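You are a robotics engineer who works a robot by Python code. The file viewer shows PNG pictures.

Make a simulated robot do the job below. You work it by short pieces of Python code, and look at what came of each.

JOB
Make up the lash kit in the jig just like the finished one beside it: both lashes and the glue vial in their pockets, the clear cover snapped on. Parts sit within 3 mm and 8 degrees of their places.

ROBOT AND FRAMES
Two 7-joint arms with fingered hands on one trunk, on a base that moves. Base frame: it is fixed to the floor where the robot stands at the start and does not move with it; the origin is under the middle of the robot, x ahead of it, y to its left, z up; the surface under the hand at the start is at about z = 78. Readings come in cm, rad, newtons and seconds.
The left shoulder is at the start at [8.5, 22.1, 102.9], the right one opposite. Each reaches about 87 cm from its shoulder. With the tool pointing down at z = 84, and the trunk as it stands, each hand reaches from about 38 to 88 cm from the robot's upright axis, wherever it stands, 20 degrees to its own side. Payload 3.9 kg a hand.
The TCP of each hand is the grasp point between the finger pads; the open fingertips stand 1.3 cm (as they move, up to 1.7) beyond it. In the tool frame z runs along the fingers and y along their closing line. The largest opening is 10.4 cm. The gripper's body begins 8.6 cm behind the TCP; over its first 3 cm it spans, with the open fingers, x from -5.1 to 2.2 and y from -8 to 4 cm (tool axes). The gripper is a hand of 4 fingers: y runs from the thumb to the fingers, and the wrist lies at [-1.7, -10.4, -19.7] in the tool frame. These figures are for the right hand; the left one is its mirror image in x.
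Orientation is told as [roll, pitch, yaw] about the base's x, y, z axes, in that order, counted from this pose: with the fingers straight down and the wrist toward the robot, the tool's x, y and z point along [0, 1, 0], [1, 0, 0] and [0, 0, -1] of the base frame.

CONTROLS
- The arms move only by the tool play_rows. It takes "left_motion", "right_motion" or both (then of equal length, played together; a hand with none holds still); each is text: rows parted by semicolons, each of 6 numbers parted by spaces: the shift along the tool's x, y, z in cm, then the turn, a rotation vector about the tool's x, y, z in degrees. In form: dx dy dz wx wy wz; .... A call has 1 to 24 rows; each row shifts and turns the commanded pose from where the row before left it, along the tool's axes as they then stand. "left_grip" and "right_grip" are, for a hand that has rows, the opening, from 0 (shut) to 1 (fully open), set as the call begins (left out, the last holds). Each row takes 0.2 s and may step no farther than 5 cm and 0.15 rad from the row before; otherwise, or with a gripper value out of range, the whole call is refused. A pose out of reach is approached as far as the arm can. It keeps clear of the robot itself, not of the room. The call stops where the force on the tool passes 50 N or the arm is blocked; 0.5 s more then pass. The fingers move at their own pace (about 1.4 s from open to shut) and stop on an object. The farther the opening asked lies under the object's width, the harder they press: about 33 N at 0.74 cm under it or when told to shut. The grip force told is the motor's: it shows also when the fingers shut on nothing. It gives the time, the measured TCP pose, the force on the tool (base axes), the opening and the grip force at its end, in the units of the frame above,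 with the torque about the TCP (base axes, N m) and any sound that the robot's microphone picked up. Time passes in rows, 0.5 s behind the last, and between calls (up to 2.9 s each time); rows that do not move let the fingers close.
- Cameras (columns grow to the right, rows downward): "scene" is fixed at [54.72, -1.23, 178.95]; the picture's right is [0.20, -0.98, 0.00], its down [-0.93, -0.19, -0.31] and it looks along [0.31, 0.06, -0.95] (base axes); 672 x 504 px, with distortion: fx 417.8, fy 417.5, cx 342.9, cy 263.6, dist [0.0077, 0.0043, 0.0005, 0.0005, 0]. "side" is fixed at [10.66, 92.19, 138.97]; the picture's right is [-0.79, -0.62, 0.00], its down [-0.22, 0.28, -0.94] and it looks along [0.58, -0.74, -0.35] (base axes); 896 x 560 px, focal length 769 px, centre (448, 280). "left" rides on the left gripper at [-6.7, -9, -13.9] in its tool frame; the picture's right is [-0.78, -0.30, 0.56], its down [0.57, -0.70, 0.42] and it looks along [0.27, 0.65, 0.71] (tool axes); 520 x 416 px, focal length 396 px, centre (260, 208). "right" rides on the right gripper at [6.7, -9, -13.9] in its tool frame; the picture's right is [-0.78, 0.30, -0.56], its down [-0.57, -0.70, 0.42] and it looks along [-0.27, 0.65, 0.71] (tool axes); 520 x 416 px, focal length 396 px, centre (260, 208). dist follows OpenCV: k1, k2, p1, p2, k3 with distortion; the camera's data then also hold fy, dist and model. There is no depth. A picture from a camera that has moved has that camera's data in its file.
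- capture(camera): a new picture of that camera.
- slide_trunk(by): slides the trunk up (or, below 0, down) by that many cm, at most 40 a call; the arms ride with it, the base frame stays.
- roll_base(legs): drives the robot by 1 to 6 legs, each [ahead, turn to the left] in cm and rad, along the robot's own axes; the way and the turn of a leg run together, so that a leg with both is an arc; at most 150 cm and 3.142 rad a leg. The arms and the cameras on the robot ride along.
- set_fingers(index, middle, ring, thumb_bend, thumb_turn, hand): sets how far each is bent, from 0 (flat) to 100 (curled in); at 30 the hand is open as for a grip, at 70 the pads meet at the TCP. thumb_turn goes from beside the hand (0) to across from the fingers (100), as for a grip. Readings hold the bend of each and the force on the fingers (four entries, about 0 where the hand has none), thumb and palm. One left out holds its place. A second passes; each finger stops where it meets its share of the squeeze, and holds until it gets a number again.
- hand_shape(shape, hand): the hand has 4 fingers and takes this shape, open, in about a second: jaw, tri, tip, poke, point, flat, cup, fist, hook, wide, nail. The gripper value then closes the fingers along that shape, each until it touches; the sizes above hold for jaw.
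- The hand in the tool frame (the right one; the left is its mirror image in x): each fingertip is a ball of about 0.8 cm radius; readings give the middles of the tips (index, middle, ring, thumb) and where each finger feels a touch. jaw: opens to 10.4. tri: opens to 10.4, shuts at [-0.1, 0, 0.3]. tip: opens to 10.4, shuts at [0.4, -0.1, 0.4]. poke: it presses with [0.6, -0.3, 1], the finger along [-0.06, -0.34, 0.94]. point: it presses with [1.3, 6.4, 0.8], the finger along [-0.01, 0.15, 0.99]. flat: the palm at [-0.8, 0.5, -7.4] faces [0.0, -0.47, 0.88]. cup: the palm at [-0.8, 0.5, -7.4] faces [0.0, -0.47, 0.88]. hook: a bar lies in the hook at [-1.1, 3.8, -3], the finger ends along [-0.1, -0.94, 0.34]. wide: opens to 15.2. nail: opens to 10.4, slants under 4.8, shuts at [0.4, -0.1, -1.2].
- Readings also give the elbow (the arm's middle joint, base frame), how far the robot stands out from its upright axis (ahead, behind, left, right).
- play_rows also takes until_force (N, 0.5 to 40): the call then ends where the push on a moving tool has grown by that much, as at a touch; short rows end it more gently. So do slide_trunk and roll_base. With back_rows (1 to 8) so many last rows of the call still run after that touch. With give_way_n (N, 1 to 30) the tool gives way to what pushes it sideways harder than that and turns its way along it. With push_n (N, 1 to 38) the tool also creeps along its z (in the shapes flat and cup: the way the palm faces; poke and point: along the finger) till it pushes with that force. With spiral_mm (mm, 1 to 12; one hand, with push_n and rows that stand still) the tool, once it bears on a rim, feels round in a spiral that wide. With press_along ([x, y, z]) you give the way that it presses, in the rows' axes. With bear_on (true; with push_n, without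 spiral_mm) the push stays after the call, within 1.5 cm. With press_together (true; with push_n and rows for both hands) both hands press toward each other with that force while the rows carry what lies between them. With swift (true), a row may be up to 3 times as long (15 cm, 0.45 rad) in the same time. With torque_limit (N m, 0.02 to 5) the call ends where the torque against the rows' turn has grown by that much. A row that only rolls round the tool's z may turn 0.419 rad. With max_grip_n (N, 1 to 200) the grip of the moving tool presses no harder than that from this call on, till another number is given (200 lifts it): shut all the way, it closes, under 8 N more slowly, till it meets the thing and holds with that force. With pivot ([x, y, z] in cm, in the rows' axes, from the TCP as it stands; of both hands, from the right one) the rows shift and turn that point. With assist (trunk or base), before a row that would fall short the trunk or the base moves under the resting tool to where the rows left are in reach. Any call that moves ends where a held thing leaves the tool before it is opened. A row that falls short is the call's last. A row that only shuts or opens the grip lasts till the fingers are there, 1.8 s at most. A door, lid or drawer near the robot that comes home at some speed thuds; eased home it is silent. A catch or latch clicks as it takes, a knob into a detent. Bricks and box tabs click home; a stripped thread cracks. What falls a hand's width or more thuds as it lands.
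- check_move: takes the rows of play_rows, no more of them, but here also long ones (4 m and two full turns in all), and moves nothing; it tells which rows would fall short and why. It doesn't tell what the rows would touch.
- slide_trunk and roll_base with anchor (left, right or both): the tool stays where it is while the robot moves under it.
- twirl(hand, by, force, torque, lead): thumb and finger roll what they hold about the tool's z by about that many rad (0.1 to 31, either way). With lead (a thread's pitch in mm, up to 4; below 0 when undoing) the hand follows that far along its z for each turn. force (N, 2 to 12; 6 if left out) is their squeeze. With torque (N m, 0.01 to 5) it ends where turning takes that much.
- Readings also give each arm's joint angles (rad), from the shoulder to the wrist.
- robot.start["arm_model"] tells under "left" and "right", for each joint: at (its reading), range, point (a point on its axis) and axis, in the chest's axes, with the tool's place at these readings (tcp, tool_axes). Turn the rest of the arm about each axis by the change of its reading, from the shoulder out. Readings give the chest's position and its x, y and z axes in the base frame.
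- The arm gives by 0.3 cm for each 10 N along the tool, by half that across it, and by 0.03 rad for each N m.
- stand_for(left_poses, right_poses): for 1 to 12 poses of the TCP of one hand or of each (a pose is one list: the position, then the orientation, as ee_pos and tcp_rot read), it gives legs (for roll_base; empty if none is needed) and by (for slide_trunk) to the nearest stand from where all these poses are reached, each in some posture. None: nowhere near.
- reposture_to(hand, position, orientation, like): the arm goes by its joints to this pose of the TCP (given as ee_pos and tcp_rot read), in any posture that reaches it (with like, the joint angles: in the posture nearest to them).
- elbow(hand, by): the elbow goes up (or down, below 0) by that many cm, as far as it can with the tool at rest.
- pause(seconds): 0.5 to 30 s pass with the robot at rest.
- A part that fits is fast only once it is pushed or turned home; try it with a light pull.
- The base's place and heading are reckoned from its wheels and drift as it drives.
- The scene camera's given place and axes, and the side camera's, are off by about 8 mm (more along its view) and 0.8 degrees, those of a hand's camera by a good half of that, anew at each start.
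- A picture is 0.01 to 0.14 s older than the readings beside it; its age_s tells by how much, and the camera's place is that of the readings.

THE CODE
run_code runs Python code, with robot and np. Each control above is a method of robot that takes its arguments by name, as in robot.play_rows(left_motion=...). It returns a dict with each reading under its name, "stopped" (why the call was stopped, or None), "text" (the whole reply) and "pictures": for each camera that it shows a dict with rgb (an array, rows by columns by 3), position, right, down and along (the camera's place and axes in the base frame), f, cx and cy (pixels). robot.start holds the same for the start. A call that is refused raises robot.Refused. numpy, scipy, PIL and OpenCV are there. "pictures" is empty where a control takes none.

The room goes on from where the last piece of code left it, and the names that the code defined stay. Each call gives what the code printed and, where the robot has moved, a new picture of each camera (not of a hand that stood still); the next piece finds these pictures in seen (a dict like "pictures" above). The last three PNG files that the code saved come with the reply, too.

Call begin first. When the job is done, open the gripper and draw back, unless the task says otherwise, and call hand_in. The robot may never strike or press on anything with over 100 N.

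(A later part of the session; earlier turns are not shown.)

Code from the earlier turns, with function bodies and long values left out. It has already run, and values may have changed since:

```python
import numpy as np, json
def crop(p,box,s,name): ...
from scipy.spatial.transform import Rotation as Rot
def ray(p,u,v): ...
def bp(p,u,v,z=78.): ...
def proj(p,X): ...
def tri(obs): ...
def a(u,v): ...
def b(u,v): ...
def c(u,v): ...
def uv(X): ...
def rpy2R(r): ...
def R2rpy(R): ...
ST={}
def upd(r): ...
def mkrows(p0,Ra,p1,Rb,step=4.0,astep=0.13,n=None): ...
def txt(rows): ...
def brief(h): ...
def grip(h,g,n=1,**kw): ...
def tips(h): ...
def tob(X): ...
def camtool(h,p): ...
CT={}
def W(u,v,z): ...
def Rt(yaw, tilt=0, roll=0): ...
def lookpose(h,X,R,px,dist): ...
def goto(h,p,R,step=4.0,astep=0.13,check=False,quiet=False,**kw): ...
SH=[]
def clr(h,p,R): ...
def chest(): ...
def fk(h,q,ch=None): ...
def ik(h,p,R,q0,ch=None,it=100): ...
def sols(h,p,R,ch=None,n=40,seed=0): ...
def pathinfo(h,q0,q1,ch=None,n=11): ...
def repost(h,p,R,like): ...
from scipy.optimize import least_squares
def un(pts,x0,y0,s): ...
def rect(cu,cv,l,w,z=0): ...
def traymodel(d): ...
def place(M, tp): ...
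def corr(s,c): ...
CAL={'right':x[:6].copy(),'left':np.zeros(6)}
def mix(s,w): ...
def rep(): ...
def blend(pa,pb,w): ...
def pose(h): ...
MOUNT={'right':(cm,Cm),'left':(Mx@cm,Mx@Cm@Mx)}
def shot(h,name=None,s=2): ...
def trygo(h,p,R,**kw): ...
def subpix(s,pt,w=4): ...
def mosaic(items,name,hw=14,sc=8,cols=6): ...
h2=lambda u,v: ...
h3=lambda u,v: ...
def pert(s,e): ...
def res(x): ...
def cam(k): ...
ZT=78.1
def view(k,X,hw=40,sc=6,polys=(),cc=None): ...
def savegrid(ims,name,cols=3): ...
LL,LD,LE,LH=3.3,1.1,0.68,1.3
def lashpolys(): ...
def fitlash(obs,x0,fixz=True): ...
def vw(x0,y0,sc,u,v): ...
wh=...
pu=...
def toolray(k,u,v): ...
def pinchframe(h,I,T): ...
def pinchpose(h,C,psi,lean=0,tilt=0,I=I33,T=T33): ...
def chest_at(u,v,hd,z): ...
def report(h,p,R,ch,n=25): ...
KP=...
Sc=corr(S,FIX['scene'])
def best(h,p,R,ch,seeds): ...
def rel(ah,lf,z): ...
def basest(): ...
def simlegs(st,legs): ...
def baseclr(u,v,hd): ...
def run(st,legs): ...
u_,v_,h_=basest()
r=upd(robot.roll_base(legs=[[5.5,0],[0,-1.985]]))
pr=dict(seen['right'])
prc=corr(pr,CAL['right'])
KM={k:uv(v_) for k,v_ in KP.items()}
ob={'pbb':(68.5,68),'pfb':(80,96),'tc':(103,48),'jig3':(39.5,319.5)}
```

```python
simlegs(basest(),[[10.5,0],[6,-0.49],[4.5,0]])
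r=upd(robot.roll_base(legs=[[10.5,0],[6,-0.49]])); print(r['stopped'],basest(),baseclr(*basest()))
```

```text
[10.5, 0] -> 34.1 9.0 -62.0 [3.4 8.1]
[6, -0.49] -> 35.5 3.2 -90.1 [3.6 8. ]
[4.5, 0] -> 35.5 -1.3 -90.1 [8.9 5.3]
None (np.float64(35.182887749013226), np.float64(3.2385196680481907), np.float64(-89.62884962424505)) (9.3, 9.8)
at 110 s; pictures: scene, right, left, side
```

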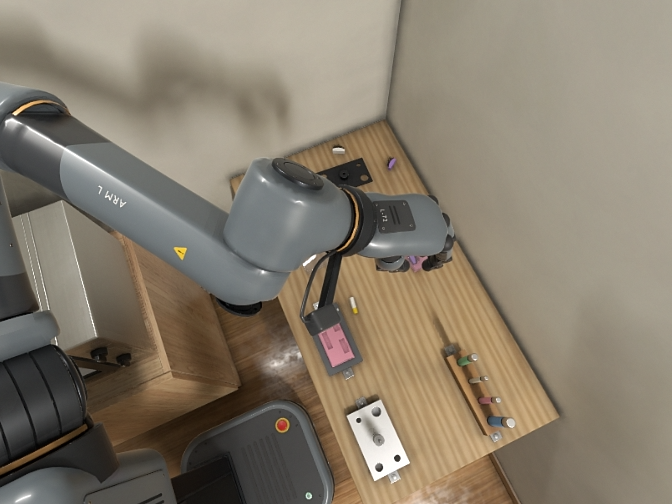

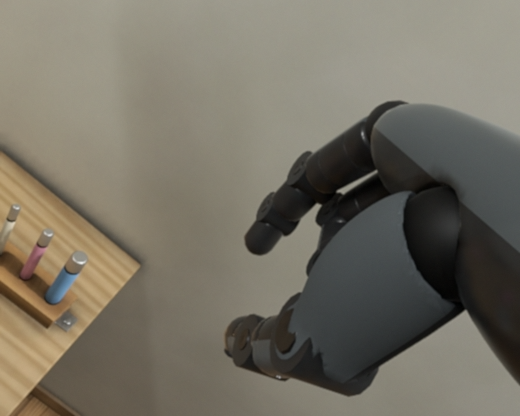

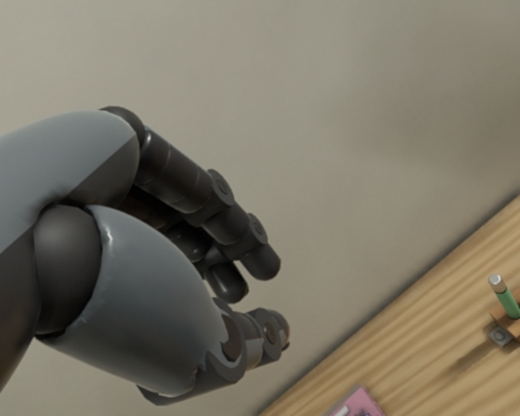

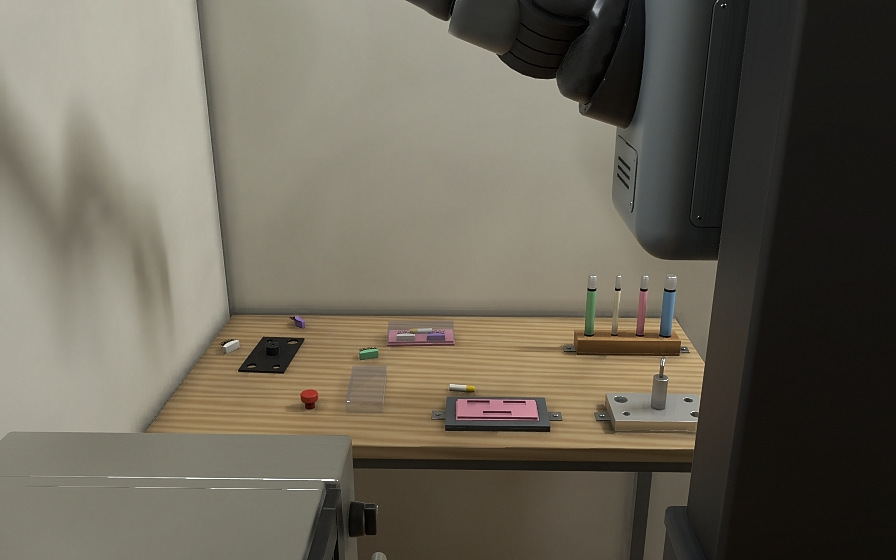

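```python
r=upd(robot.roll_base(legs=[[5,0]])); print(r['stopped'],basest(),baseclr(*basest()),ST['chest position'])
brief('left');brief('right'); print(ST['left_joint angles'],ST['right_joint angles'])
pL=W(75,-50,120);RL=Rt(-70)
for q,m,e in sols('left',pL,RL,n=40):
    if q[5]<0 and m>0.1: print(q,'%.2f'%m,e)
qL,e=ik('left',pL,RL,[0.7,1.0,-0.6,2.0,0.6,-1.6,1.1]); print(qL); pathinfo('left',ST['left_joint angles'],qL)
```

```text
None (np.float64(35.57494348691831), np.float64(-1.7681051729375732), np.float64(-89.62884962424505)) (8.9, 4.8) [29.92, 19.01, 134.42]
left pos [ 76.59 -11.04 131.59] uv [ 55.47 -53.95 131.59] rpy° [  0.17  -9.34 -63.54] F [-0.4, -0.8, -0.2] w 1.16 g 0.0 elb uv [ 83.06 -14.2  148.8 ] stop None
right pos [ 44.62 -31.99 123.84] uv [ 17.3  -52.11 123.84] rpy° [  0.4   -9.74 -43.77] F [0.7, -0.3, 0.6] w 3.04 g 0.2 elb uv [ -7.56 -22.17 118.08] stop None
[2.44, 1.784, -2.171, 2.45, 1.295, -0.932, 1.066] [0.405, 0.857, -0.188, 2.508, 0.691, -1.686, 0.75]
[ 0.41  2.31 -0.62  2.41  1.27 -0.67  1.31] 0.11 [ 80.11  -7.72 152.93]
[-0.95  1.73  0.9   2.31  1.12 -1.08  1.15] 0.20 [ 85.88  -6.85 141.31]
[-0.86  1.71  0.83  2.32  1.12 -1.1   1.14] 0.20 [ 86.03  -6.89 140.68]
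[-0.81  1.7   0.78  2.32  1.12 -1.11  1.14] 0.19 [ 86.12  -6.91 140.23]
[-0.57  1.63  0.58  2.33  1.1  -1.19  1.1 ] 0.18 [ 86.53  -7.14 137.66]
[-0.17  1.33  0.3   2.35  0.96 -1.46  0.96] 0.17 [ 86.12  -9.01 128.23]
[-0.06  1.17  0.26  2.34  0.87 -1.59  0.88] 0.17 [ 84.66 -10.59 123.58]
[ 0.89 -0.29  0.8   2.15 -0.62 -1.88 -0.53] 0.11 [ 48.06 -31.6  117.27]
[-0.16  1.32  0.3   2.35  0.95 -1.47  0.96]
0.0 tcp [ 55.56 -53.88 131.81] elb [ 83.2  -14.8  148.87] wr [ 59.43 -40.84 149.5 ] clear left wall 47.1 back wall 19.5
0.1 tcp [ 55.39 -54.46 130.44] elb [ 82.96 -16.69 148.63] wr [ 58.16 -41.75 148.57] clear left wall 48.3 back wall 18.8
0.2 tcp [ 54.82 -54.88 128.95] elb [ 82.9  -18.63 147.62] wr [ 56.97 -42.52 147.41] clear left wall 49.5 back wall 18.2
0.3 tcp [ 54.17 -55.13 127.47] elb [ 83.03 -20.33 145.83] wr [ 56.12 -43.09 146.16] clear left wall 50.4 back wall 17.8
0.4 tcp [ 53.8  -55.25 126.12] elb [ 83.36 -21.51 143.37] wr [ 55.86 -43.49 144.97] clear left wall 50.6 back wall 17.6
0.5 tcp [ 54.12 -55.29 124.96] elb [ 83.86 -21.91 140.4 ] wr [ 56.41 -43.72 143.9 ] clear left wall 50.1 back wall 17.6
0.6 tcp [ 55.5  -55.26 123.95] elb [ 84.46 -21.37 137.17] wr [ 57.91 -43.8  142.94] clear left wall 48.6 back wall 17.7
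0.7 tcp [ 58.23 -55.06 122.99] elb [ 85.08 -19.78 133.97] wr [ 60.45 -43.63 142.03] clear left wall 46.0 back wall 18.1
0.8 tcp [ 62.47 -54.39 121.98] elb [ 85.62 -17.13 131.13] wr [ 63.96 -43.03 141.13] clear left wall 42.5 back wall 18.6
0.9 tcp [ 68.16 -52.86 120.91] elb [ 85.96 -13.52 128.96] wr [ 68.26 -41.77 140.27] clear left wall 38.0 back wall 19.9
1.0 tcp [ 75. -50. 120.] elb [ 86.01  -9.15 127.75] wr [ 73.01 -39.61 139.65] clear left wall 31.0 back wall 22.6
at 112 s; pictures: scene, right, left, side
```

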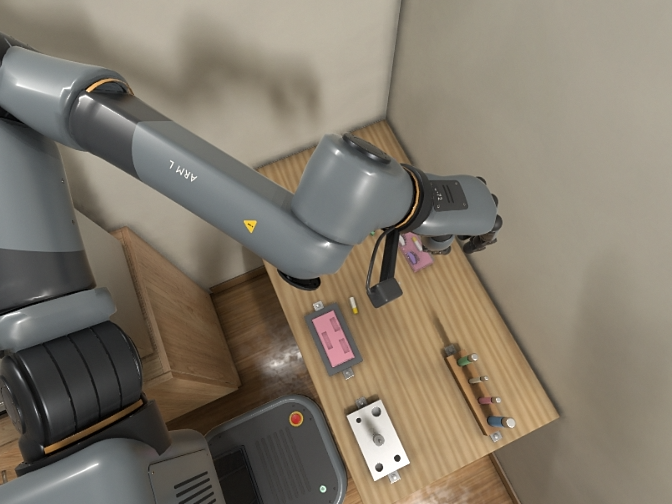

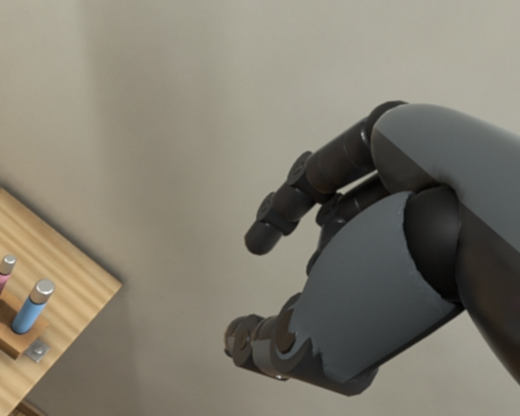

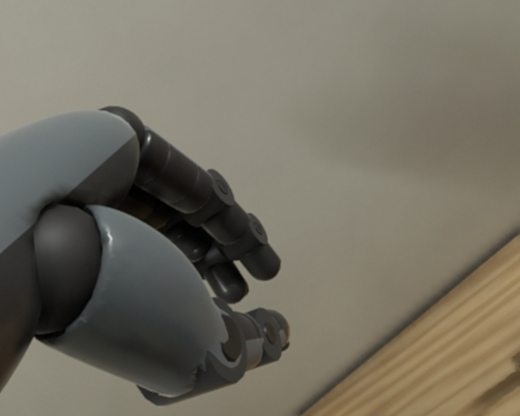

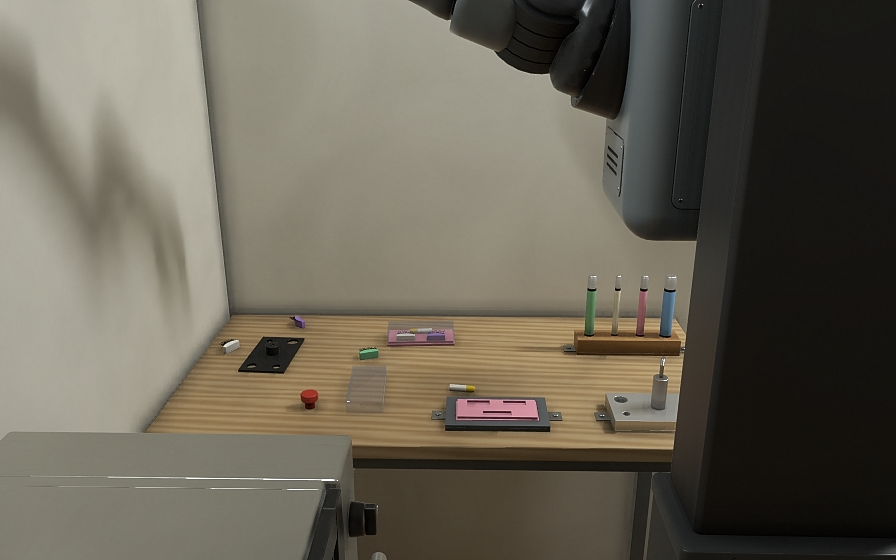

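```python
pL=W(80,-58,120);RL=Rt(-80)
qL,e=ik('left',pL,RL,[0.5,1.0,-0.4,1.9,0.6,-1.6,1.1]); print(qL,e); pathinfo('left',ST['left_joint angles'],qL,n=6)
repost('left',pL,RL,qL)
r=upd(robot.slide_trunk(by=-21)); brief('left'); brief('right'); print(ST['chest position'])
upd(robot.hand_shape(shape='tip',hand='left')); grip('left',0.45); tips('left')
```

```text
[ 0.18  1.27  0.08  1.97  1.03 -1.37  0.58] 9.367515150329245e-06
0.0 tcp [ 55.56 -53.88 131.81] elb [ 83.2  -14.8  148.87] wr [ 59.43 -40.84 149.5 ] clear left wall 47.1 back wall 19.5
0.2 tcp [ 56.3  -57.11 131.21] elb [ 82.65 -18.67 148.19] wr [ 58.15 -44.01 149.17] clear left wall 48.4 back wall 16.2
0.4 tcp [ 56.38 -59.76 129.88] elb [ 82.74 -22.11 144.65] wr [ 57.85 -46.85 148.02] clear left wall 48.6 back wall 13.4
0.6 tcp [ 58.91 -61.72 127.96] elb [ 83.47 -23.32 138.87] wr [ 60.69 -49.16 146.32] clear left wall 45.8 back wall 11.4
0.8 tcp [ 66.59 -62.1  124.83] elb [ 84.49 -21.08 132.28] wr [ 68.11 -50.14 143.61] clear left wall 38.4 back wall 11.2
1.0 tcp [ 80. -58. 120.] elb [ 85.21 -15.07 126.84] wr [ 79.85 -47.43 139.65] clear left wall 26.3 back wall 14.7
left pos [ 98.87  -0.02 119.97] uv [ 79.98 -58.13 119.97] rpy° [  0.06   0.11 -44.06] F [0.6, 0.6, 0.4] w 1.16 g 0.0 elb uv [ 85.11 -15.12 126.59] stop None
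[0.206, 1.267, 0.052, 1.953, 1.028, -1.37, 0.576]
left pos [98.99  0.19 99.05] uv [ 80.2  -58.03  99.05] rpy° [  0.17   0.   -44.06] F [0.1, 0.6, 0.3] w 1.16 g 0.1 elb uv [ 84.78 -15.14 105.65] stop None
right pos [ 44.21 -31.4  103.24] uv [ 17.31 -51.39 103.24] rpy° [  0.4  -10.03 -43.72] F [-0.6, -0.2, -0.1] w 3.04 g 0.0 elb uv [ -7.59 -21.83  97.11] stop None
[29.47, 19.35, 113.31]
left tip w 4.5 bend [53.0, 93.0, 95.0, 55.0, 100.0] tips [[-0.88, 2.97, 0.35], [1.1, -0.36, -4.6], [3.04, -0.69, -5.34], [-0.05, -3.16, 0.3]] ff [0.1, 0.0, 0.0, 0.0, 0.0, 0.0] g 0.2
at 122 s; pictures: scene, right, left, side
```

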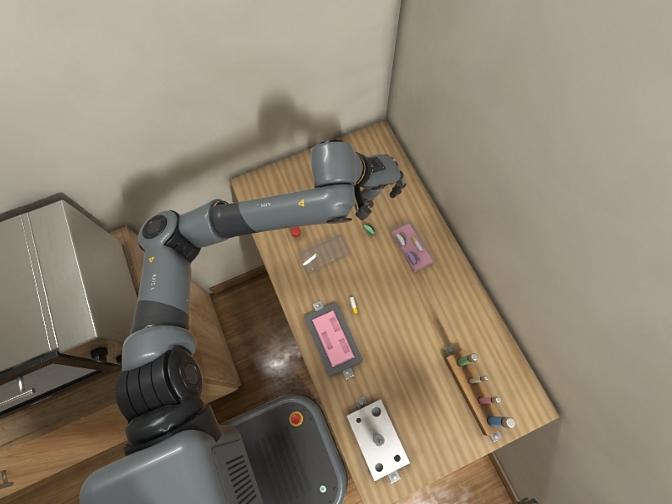

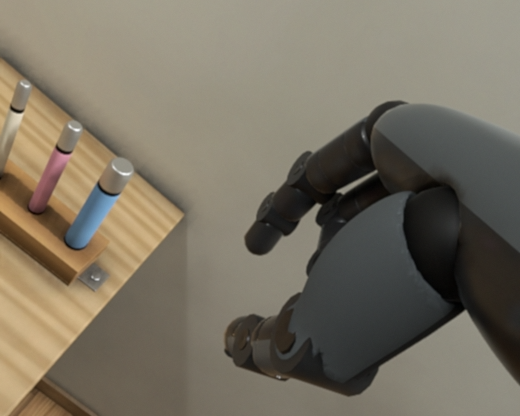

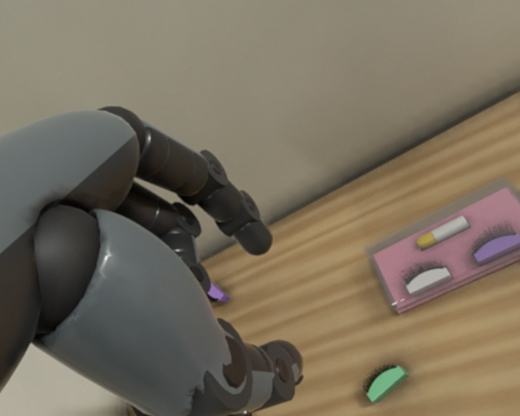

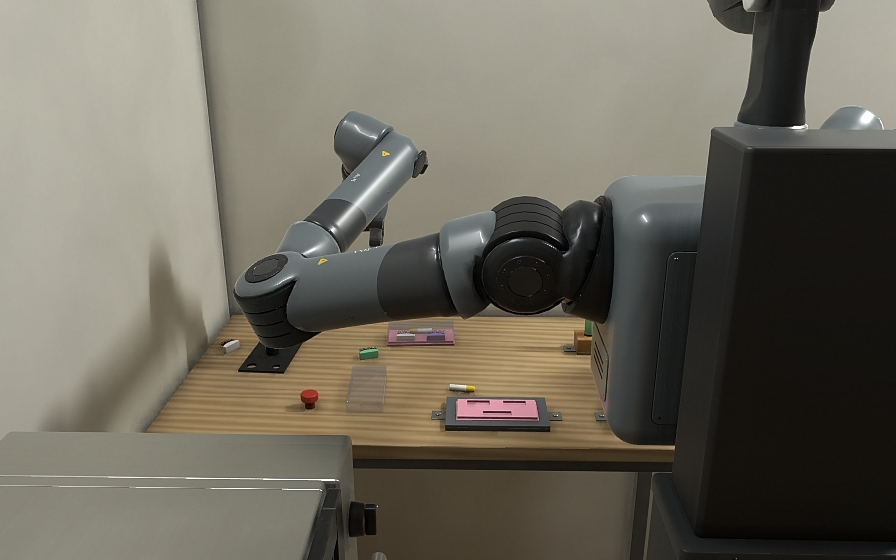

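```python
CT['left']=MOUNT['left'];CT['right']=MOUNT['right']
k0=len(SH)
for X,yaw,tilt,roll,px,d in [(W(96,-60,78.3),-80,0,0,(400,240),30),(W(97,-60,78.3),-45,0,0,(390,250),27),(W(98,-58,78.3),-15,10,0,(390,220),27),(W(97,-60,78.3),-115,0,20,(380,230),28),(W(98,-62,78.3),-70,15,15,(370,260),25)]:
    R=Rt(yaw,tilt,roll); p=lookpose('left',X,R,px,d); print(uv(p),clr('left',p,R))
    m,q=best('left',p,R,None,[ST['left_joint angles']]); print(m,q)
```

```text
[100.77 -54.38  91.07] clear left wall 5.6 back wall 18.3
0.8820068659077374 [ 0.07  1.25  0.2   1.41  1.23 -1.13 -0.03]
[ 98.24 -54.31  88.45] clear left wall 7.6 back wall 18.6
0.7793735780419593 [ 0.02  1.2   0.06  1.62  0.72 -1.23  0.87]
[ 93.63 -50.61  86.8 ] clear left wall 14.0 back wall 20.8
0.4069136637381492 [-0.02  1.11 -0.08  1.85  0.28 -1.6   1.55]
[100.16 -56.09  89.77] clear left wall 6.6 back wall 16.5
0.9819343682753638 [ 0.07  1.26  0.15  1.42  1.37 -1.03 -0.76]
[ 97.85 -57.24  86.29] clear left wall 10.0 back wall 16.0
0.857380838524276 [-0.07  1.1   0.02  1.66  0.4  -0.86  0.61]
at 122 s; pictures: none, as the robot has not moved
```

```python
for X,yaw,tilt,roll,px,d in [(W(95,-60,78.3),-80,0,0,(400,240),30),(W(96,-60,78.3),-45,0,0,(390,250),27),(W(98,-58,78.3),-15,10,0,(390,220),27),(W(98,-62,78.3),-70,15,15,(370,260),25),(W(97,-60,78.3),-115,0,20,(380,230),28)]:
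    R=Rt(yaw,tilt,roll); p=lookpose('left',X,R,px,d)
    if trygo('left',p,R): shot('left'); print(ST['left_joint angles'])
    if ST['stopped']: break
savegrid([s['rgb'] for s in SH[k0:]],'a.png',3)
```

```text
left pos [112.55  14.83  90.86] uv [ 99.77 -54.16  90.86] rpy° [  0.   0. -44.] F [-0.2, 0.0, 0.1] w 4.55 g 0.0 elb uv [ 84.9  -12.53 104.21] stop None
shot 16
[0.056, 1.211, 0.232, 1.457, 1.175, -1.154, -0.007]
left pos [110.55  13.02  88.61] uv [ 97.09 -54.45  88.61] rpy° [-0.46 -0.23 -8.88] F [0.6, -0.6, -0.4] w 4.55 g 0.1 elb uv [ 84.21 -12.05 101.8 ] stop None
shot 17
[0.026, 1.145, 0.099, 1.653, 0.674, -1.272, 0.862]
left pos [105.43  14.19  86.81] uv [ 93.64 -50.49  86.81] rpy° [  0.23 -10.03  21.26] F [-0.3, 0.7, -0.1] w 4.55 g 0.0 elb uv [ 82.36 -10.97  97.74] stop None
shot 18
[-0.003, 1.018, -0.037, 1.833, 0.202, -1.628, 1.475]
left pos [112.74  11.23  86.22] uv [ 97.81 -57.18  86.22] rpy° [ 15.01 -14.73 -33.92] F [0.2, -0.1, 0.3] w 4.55 g 0.2 elb uv [ 85.62  -9.49 104.32] stop None
shot 19
[-0.094, 1.264, -0.098, 1.66, 0.433, -0.791, 0.784]
left pos [114.28  13.5   89.64] uv [100.39 -56.25  89.64] rpy° [ 20.17  -0.34 -79.41] F [-0.3, -0.5, 0.6] w 4.55 g 0.0 elb uv [ 86.58 -12.29 112.59] stop None
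shot 20
[0.075, 1.559, -0.164, 1.417, 1.719, -0.763, -0.763]
at 133 s; pictures: scene, left, side, a.png
```

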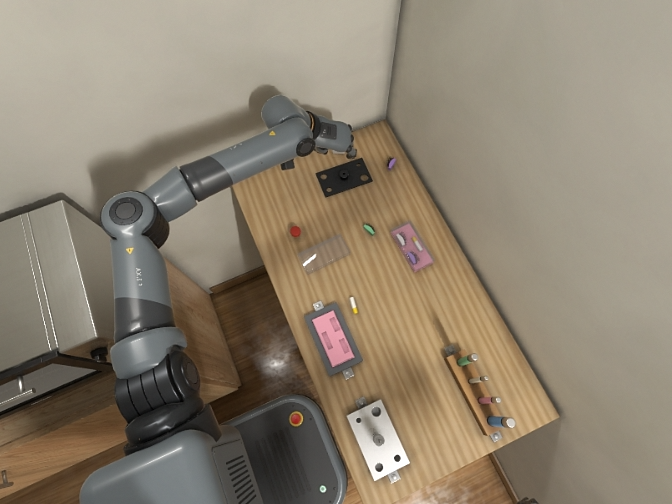

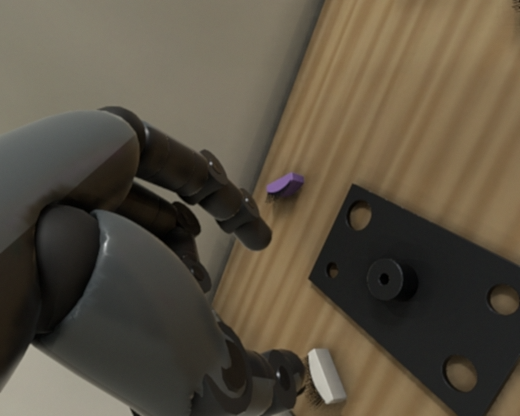

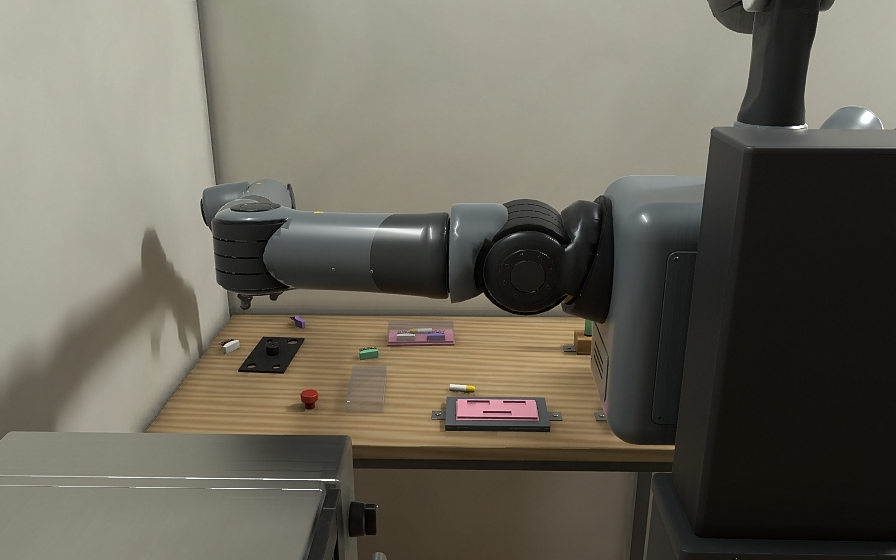

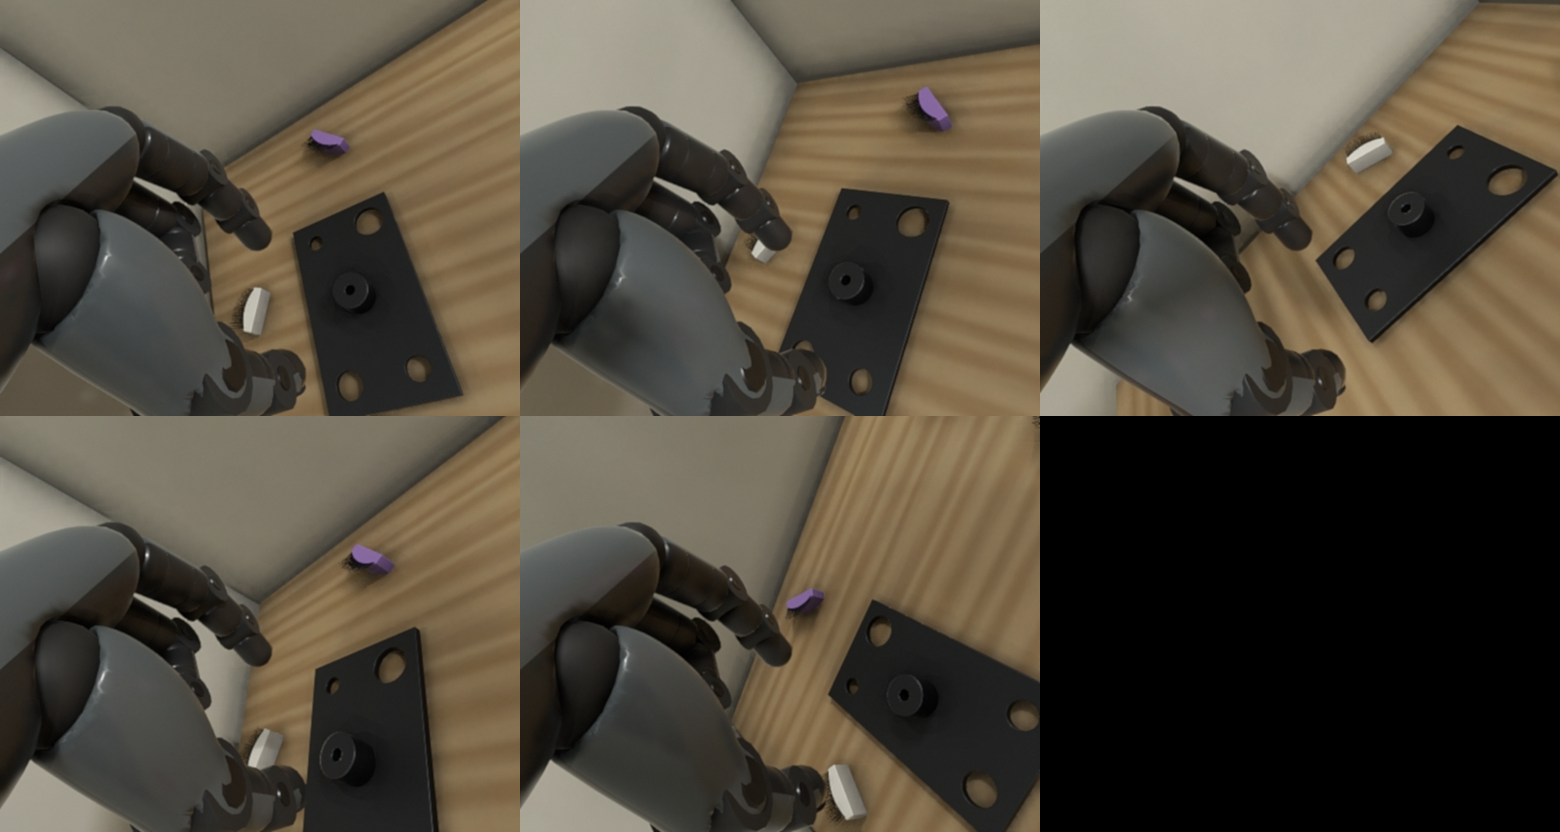

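```python
PL={'pbb':{16:(292.5,231.5),17:(321,187.5),18:(417,124.5),19:(315.5,252.5),20:(308,278)},
'pfb':{16:(383.5,191.5),17:(427.5,199.5),18:(516.5,168.5),19:(415,210.5),20:(352.5,183.5)},
'pff':{16:(461,394.5),18:(330.5,340.5)},'pbf':{18:(275.5,260.5)},
'boss':{16:(349.5,289.5),17:(325,279.5),18:(365,207.5),19:(336,337.5),20:(383.5,278)},'tc':{17:(277,82),19:(260,188)}}
items=[]
for n,o in PL.items():
    for k in o:
        o[k]=np.array(o[k],float); items.append((SH[k],o[k],'%s %d'%(n,k)))
mosaic(items,'a.png',hw=10,sc=10,cols=5)
savegrid([view(k,place(np.zeros((1,3)),pu)[0]+[0,0,.6],32,8) for k in(16,17,19)]+[view(k,place(np.zeros((1,3)),wh)[0]+[0,0,.6],32,8) for k in(16,18,20)],'b.png',3)
```

```text
view 16 305 101 8
view 17 391 74 8
view 19 348 100 8
view 16 232 263 8
view 18 305 120 8
view 20 294 317 8
at 133 s; pictures: a.png, b.png
```

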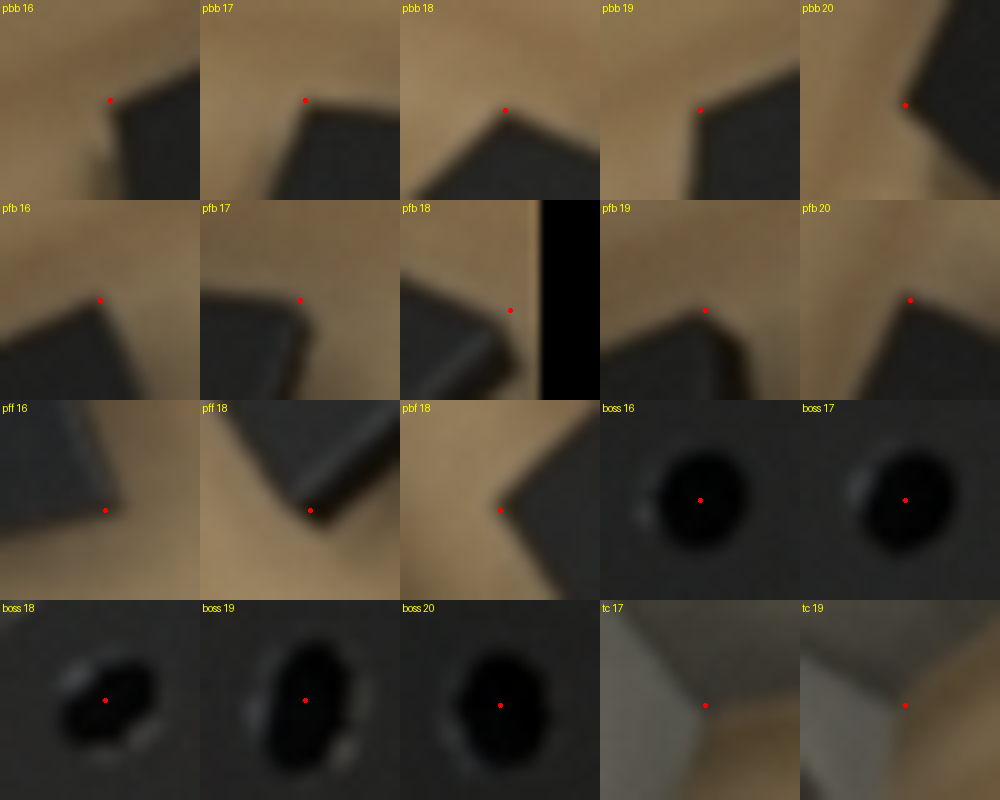

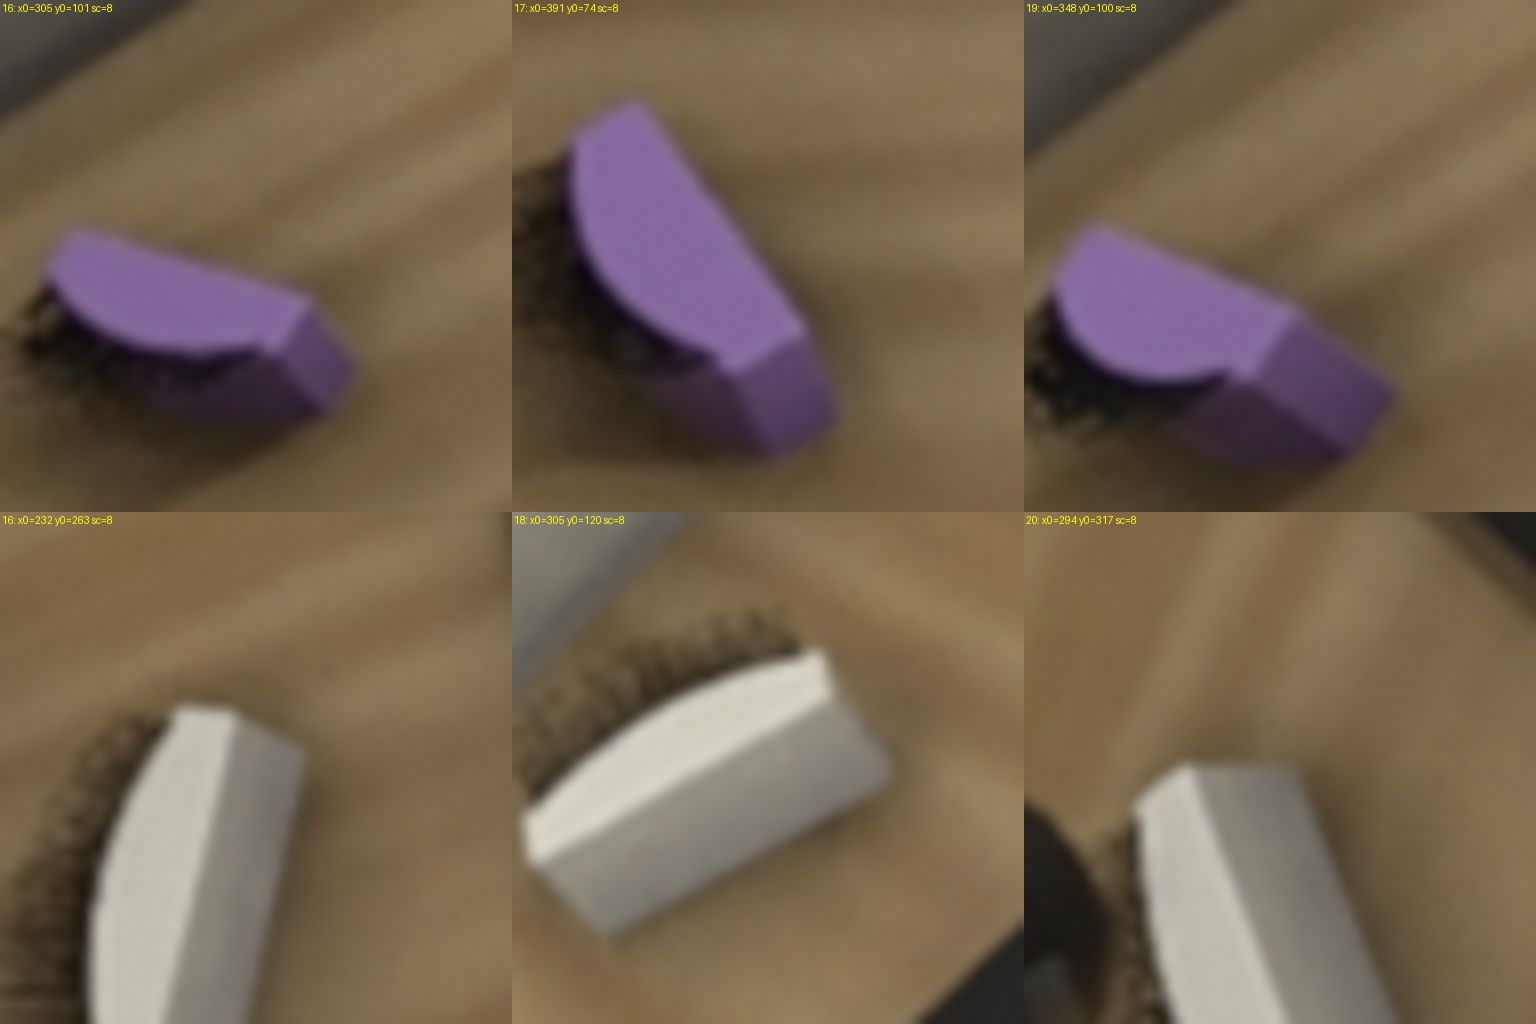

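```python
for n,k,d in[('pbb',16,(-.2,.4)),('pfb',17,(0,.5)),('pfb',18,(-1,1.2)),('pfb',19,(-.3,0)),('pff',16,(.6,.1)),('pff',18,(-1.2,0)),('pbf',18,(-.2,-.3)),('boss',16,(.2,-.1)),('boss',17,(.4,0)),('boss',18,(.4,.2)),('boss',19,(.3,.5)),('boss',20,(.3,.4)),('tc',17,(-.2,.4)),('tc',19,(-.5,-.5))]: PL[n][k]+=d
KM['boss']=np.array([98.35,-57.81,79.82])
LO={'pu':[(16,'br',vw(305,101,8,73,226)),(16,'fr',vw(305,101,8,44,274)),(16,'bl',vw(305,101,8,312,298)),(16,'fl',vw(305,101,8,275,352)),(16,'bl0',vw(305,101,8,357,370)),(16,'fl0',vw(305,101,8,328,417)),
(17,'br',vw(391,74,8,638,94)),(17,'fr',vw(391,74,8,575,137)),(17,'bl',vw(391,74,8,807,328)),(17,'fl',vw(391,74,8,732,376)),(17,'bl0',vw(391,74,8,843,420)),(17,'fl0',vw(391,74,8,775,464)),
(19,'br',vw(348,100,8,1096,220)),(19,'fr',vw(348,100,8,1053,280)),(19,'bl',vw(348,100,8,1298,310)),(19,'fl',vw(348,100,8,1248,378)),(19,'bl0',vw(348,100,8,1399,393)),(19,'fl0',vw(348,100,8,1350,458))],
'wh':[(16,'br',vw(232,263,8,236,712)),(16,'fr',vw(232,263,8,178,706)),(16,'br0',vw(232,263,8,307,750)),
(18,'br',vw(305,120,8,833,693)),(18,'fr',vw(305,120,8,820,649)),(18,'br0',vw(305,120,8,897,773)),(18,'bl',vw(305,120,8,533,866)),(18,'fl',vw(305,120,8,522,820)),(18,'bl0',vw(305,120,8,605,940)),
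(20,'br',vw(294,317,8,1190,764)),(20,'fr',vw(294,317,8,1134,806)),(20,'br0',vw(294,317,8,1296,764))]}
ks=[16,17,18,19,20]; pn=list(PL)
def lashpt(n,dims):
    L,E,H=dims; return np.array([[-LD/2+(E if n[0]=='f' else 0),L/2*(1 if n[1]=='l' else -1),0 if n.endswith('0') else H]])
def res(x):
    c_=x[:6]; off=x[6:10]; lp={'pu':x[10:14],'wh':x[14:18]}; dims=x[18:21]; D=x[21:21+3*len(pn)].reshape(-1,3); E=x[21+3*len(pn):].reshape(-1,6)
    cams={k:corr(pert(SH[k],E[i]),c_) for i,k in enumerate(ks)}; out=[]
    for j,n in enumerate(pn):
        X=place((KM[n]+D[j]-[98,-58,0])[None],[98+off[0],-58+off[1],off[2],off[3]])
        for k,p in PL[n].items(): out.append((proj(cams[k],X)[0]-p)/0.45)
    for l in LO:
        for k,n,p in LO[l]: out.append((proj(cams[k],place(lashpt(n,dims),lp[l]))[0]-p)/0.5)
        out.append([(lp[l][2]-ZT-off[2])/0.05])
    out.append(D.ravel()/0.06); out.append(c_[:3]/[.4,.4,.5]); out.append(c_[3:]/0.5); out.append((E/[.045,.045,.045,.07,.07,.07]).ravel())
    return np.concatenate(out)
f=least_squares(res,np.r_[np.zeros(10),pu,wh,LL,LE,LH,np.zeros(3*len(pn)+30)]); x=f.x; sd=np.sqrt(np.diag(np.linalg.inv(f.jac.T@f.jac)))
print('cal',x[:6],sd[:6],'\noff',x[6:10],sd[6:10],'\npu',x[10:14],sd[10:14],'wh',x[14:18],sd[14:18],'dims',x[18:21],'chi2',(f.fun**2).sum(),len(f.fun)-len(x)); print(x[-30:].reshape(-1,6))
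CAL['left']=x[:6].copy(); OFF=x[6:10].copy(); pu2=x[10:14].copy(); wh2=x[14:18].copy()
for k in ks: pos,R=SH[k]['pose']; print(proj(cam(k),pos+np.array(SH[k]['tips'])[[0,3]]@R.T).ravel())
pos,R=SH[20]['pose']; Xi=pos+R@np.array(SH[20]['tips'][0])
savegrid([view(20,Xi,32,8,[Xi[None]])],'a.png',1)
```

```text
cal [ 0.16 -0.28  0.78  0.19 -0.35  0.19] [0.13 0.1  0.13 0.22 0.19 0.24] 
off [0.84 0.33 0.24 0.72] [0.05 0.06 0.15 0.34] 
pu [ 97.21 -71.07  78.28  36.85] [0.08 0.07 0.15 0.44] wh [107.28 -59.35  78.25 -26.72] [0.07 0.08 0.15 0.85] dims [3.41 0.67 1.3 ] chi2 61.793450115243424 87
[[-0.03 -0.01  0.02 -0.    0.01 -0.03]
 [ 0.02  0.01 -0.02 -0.    0.03  0.03]
 [-0.02 -0.01  0.01  0.   -0.    0.  ]
 [ 0.03  0.    0.   -0.01 -0.04  0.03]
 [-0.    0.   -0.01 -0.   -0.   -0.03]]
[260.36 234.13 285.31 368.06]
[260.36 234.13 285.31 368.06]
[260.36 234.13 285.31 368.06]
[260.36 234.13 285.31 368.06]
[260.36 234.13 285.31 368.06]
view 20 228 202 8
at 133 s; pictures: a.png
```

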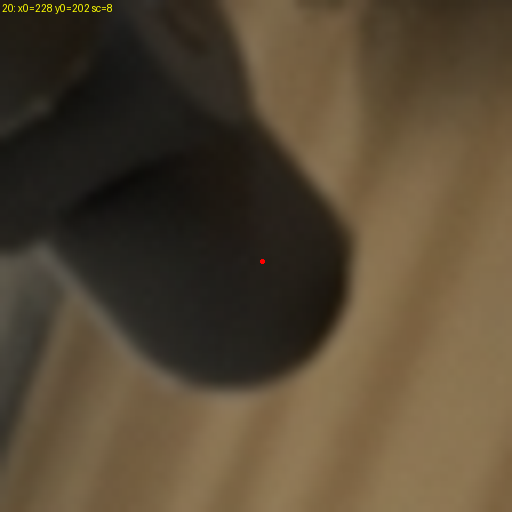

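```python
from scipy.ndimage import map_coordinates
def ballfit(s,c0,a0,a1,r0=16.5):
    g=np.asarray(s['rgb']).astype(float).mean(2); c_=np.array(c0,float)
    for it in range(3):
        pts=[]
        for an in np.radians(np.arange(a0,a1,5)):
            rr=np.arange(r0-7,r0+8,.1); d=np.array([np.cos(an),np.sin(an)]); q=c_+rr[:,None]*d
            v=map_coordinates(g,[q[:,1],q[:,0]],order=3,mode='nearest'); dv=np.gradient(np.convolve(v,np.ones(9)/9,'same'))[8:-8]; i=dv.argmax()+8; pts.append(q[i])
        pts=np.array(pts); f=least_squares(lambda x:np.linalg.norm(pts-x[:2],axis=1)-x[2],[*c_,r0],loss='soft_l1',f_scale=.5); c_=f.x[:2]
    return f.x
FT={'left':[],'right':[]}
goto('left',W(92,-52,92),Rt(-75))
goto('right',W(48,-46,97),Rt(-45))
for h in('left','right'):
    for g in[0.62,0.55,0.48,0.41,0.34,0.27,0.2]:
        grip(h,g,3); s=shot(h); k=len(SH)-1; pos,R=s['pose']; t=np.array(s['tips'][0]); pr=proj(cam(k),pos+R@t)[0]
        a0,a1=((-25,125) if h=='left' else (55,205))
        bf=ballfit(s,pr,a0,a1); FT[h].append((k,t,bf)); print(h,g,t,s['tips'][3],bf,bf[:2]-pr)
mosaic([(SH[k],bf[:2],'%s %d'%(h,k)) for h in FT for k,t,bf in FT[h]],'a.png',hw=24,sc=4,cols=7)
```

```text
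left pos [105.02  11.8   91.99] uv [ 91.9  -52.18  91.99] rpy° [ -0.06   0.   -39.13] F [0.1, 0.0, -0.7] w 4.55 g 0.1 elb uv [ 80.26 -13.56 130.45] stop None
right pos [65.86 -9.02 96.94] uv [ 47.98 -46.01  96.94] rpy° [-0.06  0.   -9.34] F [0.1, 0.1, 0.0] w 3.04 g 0.0 elb uv [  9.45 -35.06  99.1 ] stop None
shot 21
left 0.62 [-1.03  3.91  0.46] [0.03, -4.12, 0.31] [251.7  219.52  15.23] [-2.12 -0.75]
shot 22
left 0.55 [-0.99  3.49  0.47] [0.02, -3.62, 0.25] [253.07 225.57  15.14] [-2.71 -1.52]
shot 23
left 0.48 [-0.95  3.11  0.43] [0.08, -3.42, 0.29] [254.38 232.33  14.99] [-2.57 -0.74]
shot 24
left 0.41 [-0.91  2.87  0.43] [0.07, -3.01, 0.23] [256.44 238.82  14.82] [-1.35  1.51]
shot 25
left 0.34 [-0.87  2.4   0.48] [0.0, -2.75, 0.31] [255.89 242.4   15.25] [-4.79 -3.34]
shot 26
left 0.27 [-0.88  2.12  0.36] [0.02, -2.28, 0.27] [257.59 243.54  23.02] [-3.6  -5.79]
shot 27
left 0.2 [-0.88  1.72  0.41] [0.01, -1.88, 0.28] [261.55 257.67  15.61] [-2.89  1.16]
shot 28
right 0.62 [0.98 3.82 0.35] [0.01, -4.11, 0.3] [266.45 212.7   14.57] [-0.14 -2.18]
shot 29
right 0.55 [1.03 3.56 0.43] [-0.02, -3.67, 0.27] [264.96 218.14  14.73] [ 1.48 -0.57]
shot 30
right 0.48 [0.94 3.16 0.4 ] [0.0, -3.32, 0.28] [263.76 223.86  14.92] [ 0.78 -1.47]
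shot 31
right 0.41 [0.9  2.82 0.46] [-0.04, -2.98, 0.27] [262.1  230.09  15.02] [ 1.11 -1.27]
shot 32
right 0.34 [0.89 2.39 0.4 ] [-0.04, -2.53, 0.36] [260.02 236.56  15.15] [ 0.7  -1.07]
shot 33
right 0.27 [0.86 2.12 0.44] [0.04, -2.25, 0.31] [258.59 242.05  15.41] [ 0.86 -0.49]
shot 34
right 0.2 [0.72 1.67 0.46] [0.01, -1.91, 0.32] [256.91 248.29  15.31] [-0.15 -3.27]
at 160 s; pictures: scene, right, left, side, a.png
```

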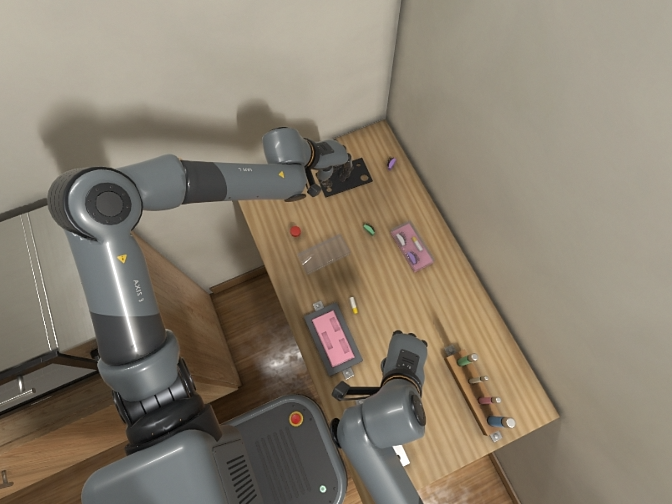

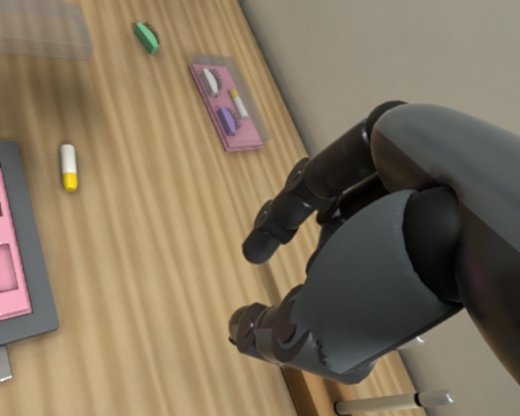

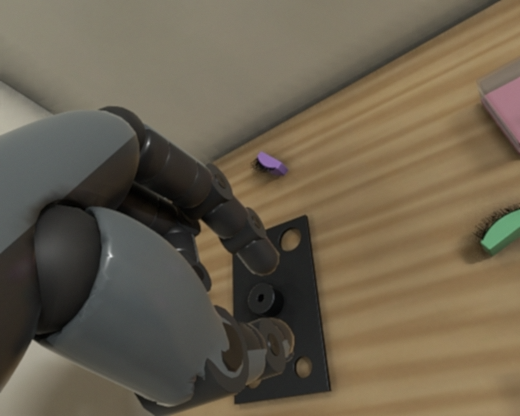

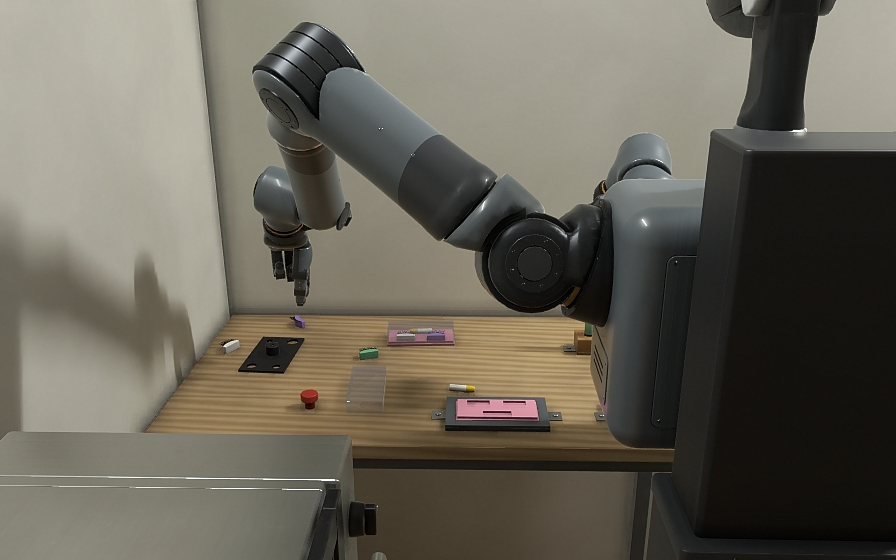

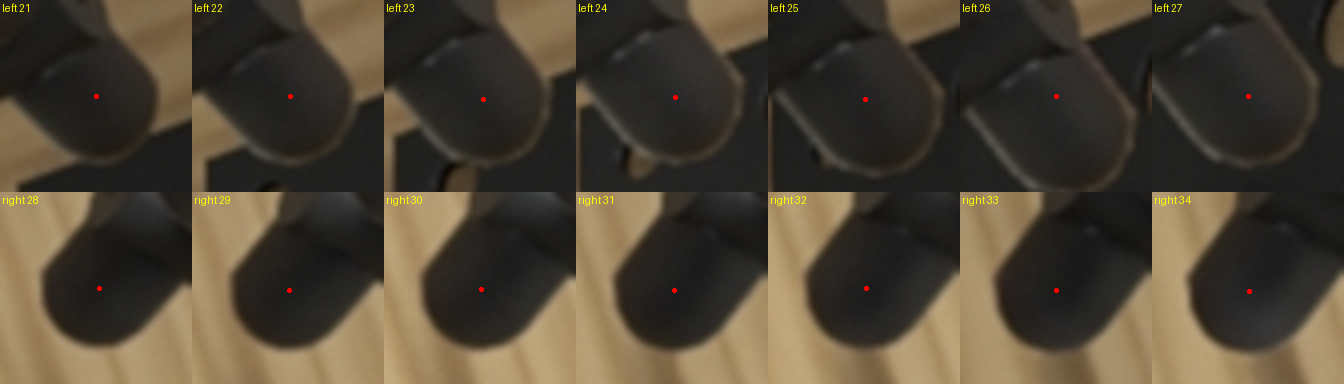

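```python
WALLU,WALLV=112.8,-77.2
def nudge(h,d,rot=None,n=None,step=1.0,hold=0,quiet=True,pivot=None,**kw):
    # d: shift in table axes (u,v,z); rot: rotation vector in table axes, deg, about pivot (world point) or TCP
    p0,Ra=pose(h); dw=W(*d); Rb=Ra; p1=p0+dw
    if rot is not None:
        Q=Rot.from_rotvec(np.radians(W(*rot))).as_matrix(); Rb=Q@Ra
        if pivot is not None: p1=pivot+Q@(p0-pivot)+dw
    rows=mkrows(p0,Ra,p1,Rb,step,0.1,n)+[np.zeros(6)]*hold
    for i in range(0,len(rows),24):
        r=upd(robot.play_rows(**{h+'_motion':txt(rows[i:i+24])},**kw))
        if r['stopped']: break
    if not quiet: brief(h)
    return r
def tipsW(h):
    p,R=pose(h); return np.array([uv(p+R@np.array(t)) for t in ST[h+'_fingertips']])
goto('right',W(30,-46,103),Rt(-60))
grip('left',0.42,2)
p,R=pinchpose('left',W(89,-62,82),-100,-20); print(clr('left',p,R))
trygo('left',p,R); print(ST['left_joint angles'])
nudge('left',(0,0,-2.3),step=0.6); print(tipsW('left')[[0,3]])
r=nudge('left',(0,0,-1.2),step=0.05,until_force=2); print(r['stopped']); tips('left'); brief('left'); print(tipsW('left')[[0,3]])
r=upd(robot.pause(seconds=1)); brief('left'); tips('left'); print(tipsW('left')[[0,3]])
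```

```text
right pos [ 51.31 -19.87 103.14] uv [ 29.83 -46.23 103.14] rpy° [ -0.11   0.17 -23.95] F [-0.6, 0.2, -1.4] w 2.02 g 0.0 elb uv [ -2.42 -30.38  99.75] stop None
clear left wall 20.1 back wall 10.9
left pos [108.98   2.52  82.4 ] uv [ 89.65 -62.02  82.4 ] rpy° [ 19.37  -4.93 -54.66] F [-0.4, 0.0, -0.3] w 4.42 g 0.0 elb uv [ 85.28 -15.37 107.12] stop None
[0.269, 1.372, -0.564, 1.63, 0.682, -0.707, 0.525]
[[ 88.83 -64.96  79.72]
 [ 89.76 -58.96  79.55]]
stopped in row 14 (left hand): the force on the tool changed by as much as was asked; the commanded pose now lies on the row's line, as far along as the tool got
left tip w 4.44 bend [54.0, 93.0, 95.0, 52.0, 100.0] tips [[-0.9, 2.93, 0.36], [1.05, -0.32, -4.62], [2.98, -0.64, -5.4], [0.03, -3.08, 0.32]] ff [0.1, 0.1, 0.0, 0.0, 0.9, 0.0] g 0.0
left pos [108.78   2.43  79.61] uv [ 89.43 -61.97  79.61] rpy° [ 19.42  -4.81 -54.66] F [-0.3, -0.3, 1.0] w 4.44 g 0.0 elb uv [ 84.72 -15.67 105.42] stop stopped in row 14 (left hand): the force on the tool changed by as much as was asked; the commanded pose now lies on the row's line, as far along as the tool got
[[ 88.77 -64.88  79.17]
 [ 89.7  -58.87  79.02]]
left pos [108.76   2.43  79.65] uv [ 89.42 -61.96  79.65] rpy° [ 19.42  -4.81 -54.66] F [-0.2, 0.4, 1.0] w 4.33 g 0.1 elb uv [ 84.71 -15.74 105.25] stop None
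left tip w 4.33 bend [54.0, 93.0, 95.0, 55.0, 100.0] tips [[-0.9, 2.93, 0.36], [1.05, -0.32, -4.62], [2.98, -0.64, -5.4], [0.0, -3.03, 0.27]] ff [0.0, 0.0, 0.0, 0.0, 1.9, 0.1] g 0.1
[[ 88.74 -64.86  79.18]
 [ 89.63 -58.9   79.07]]
at 172 s; pictures: scene, right, left, side
```

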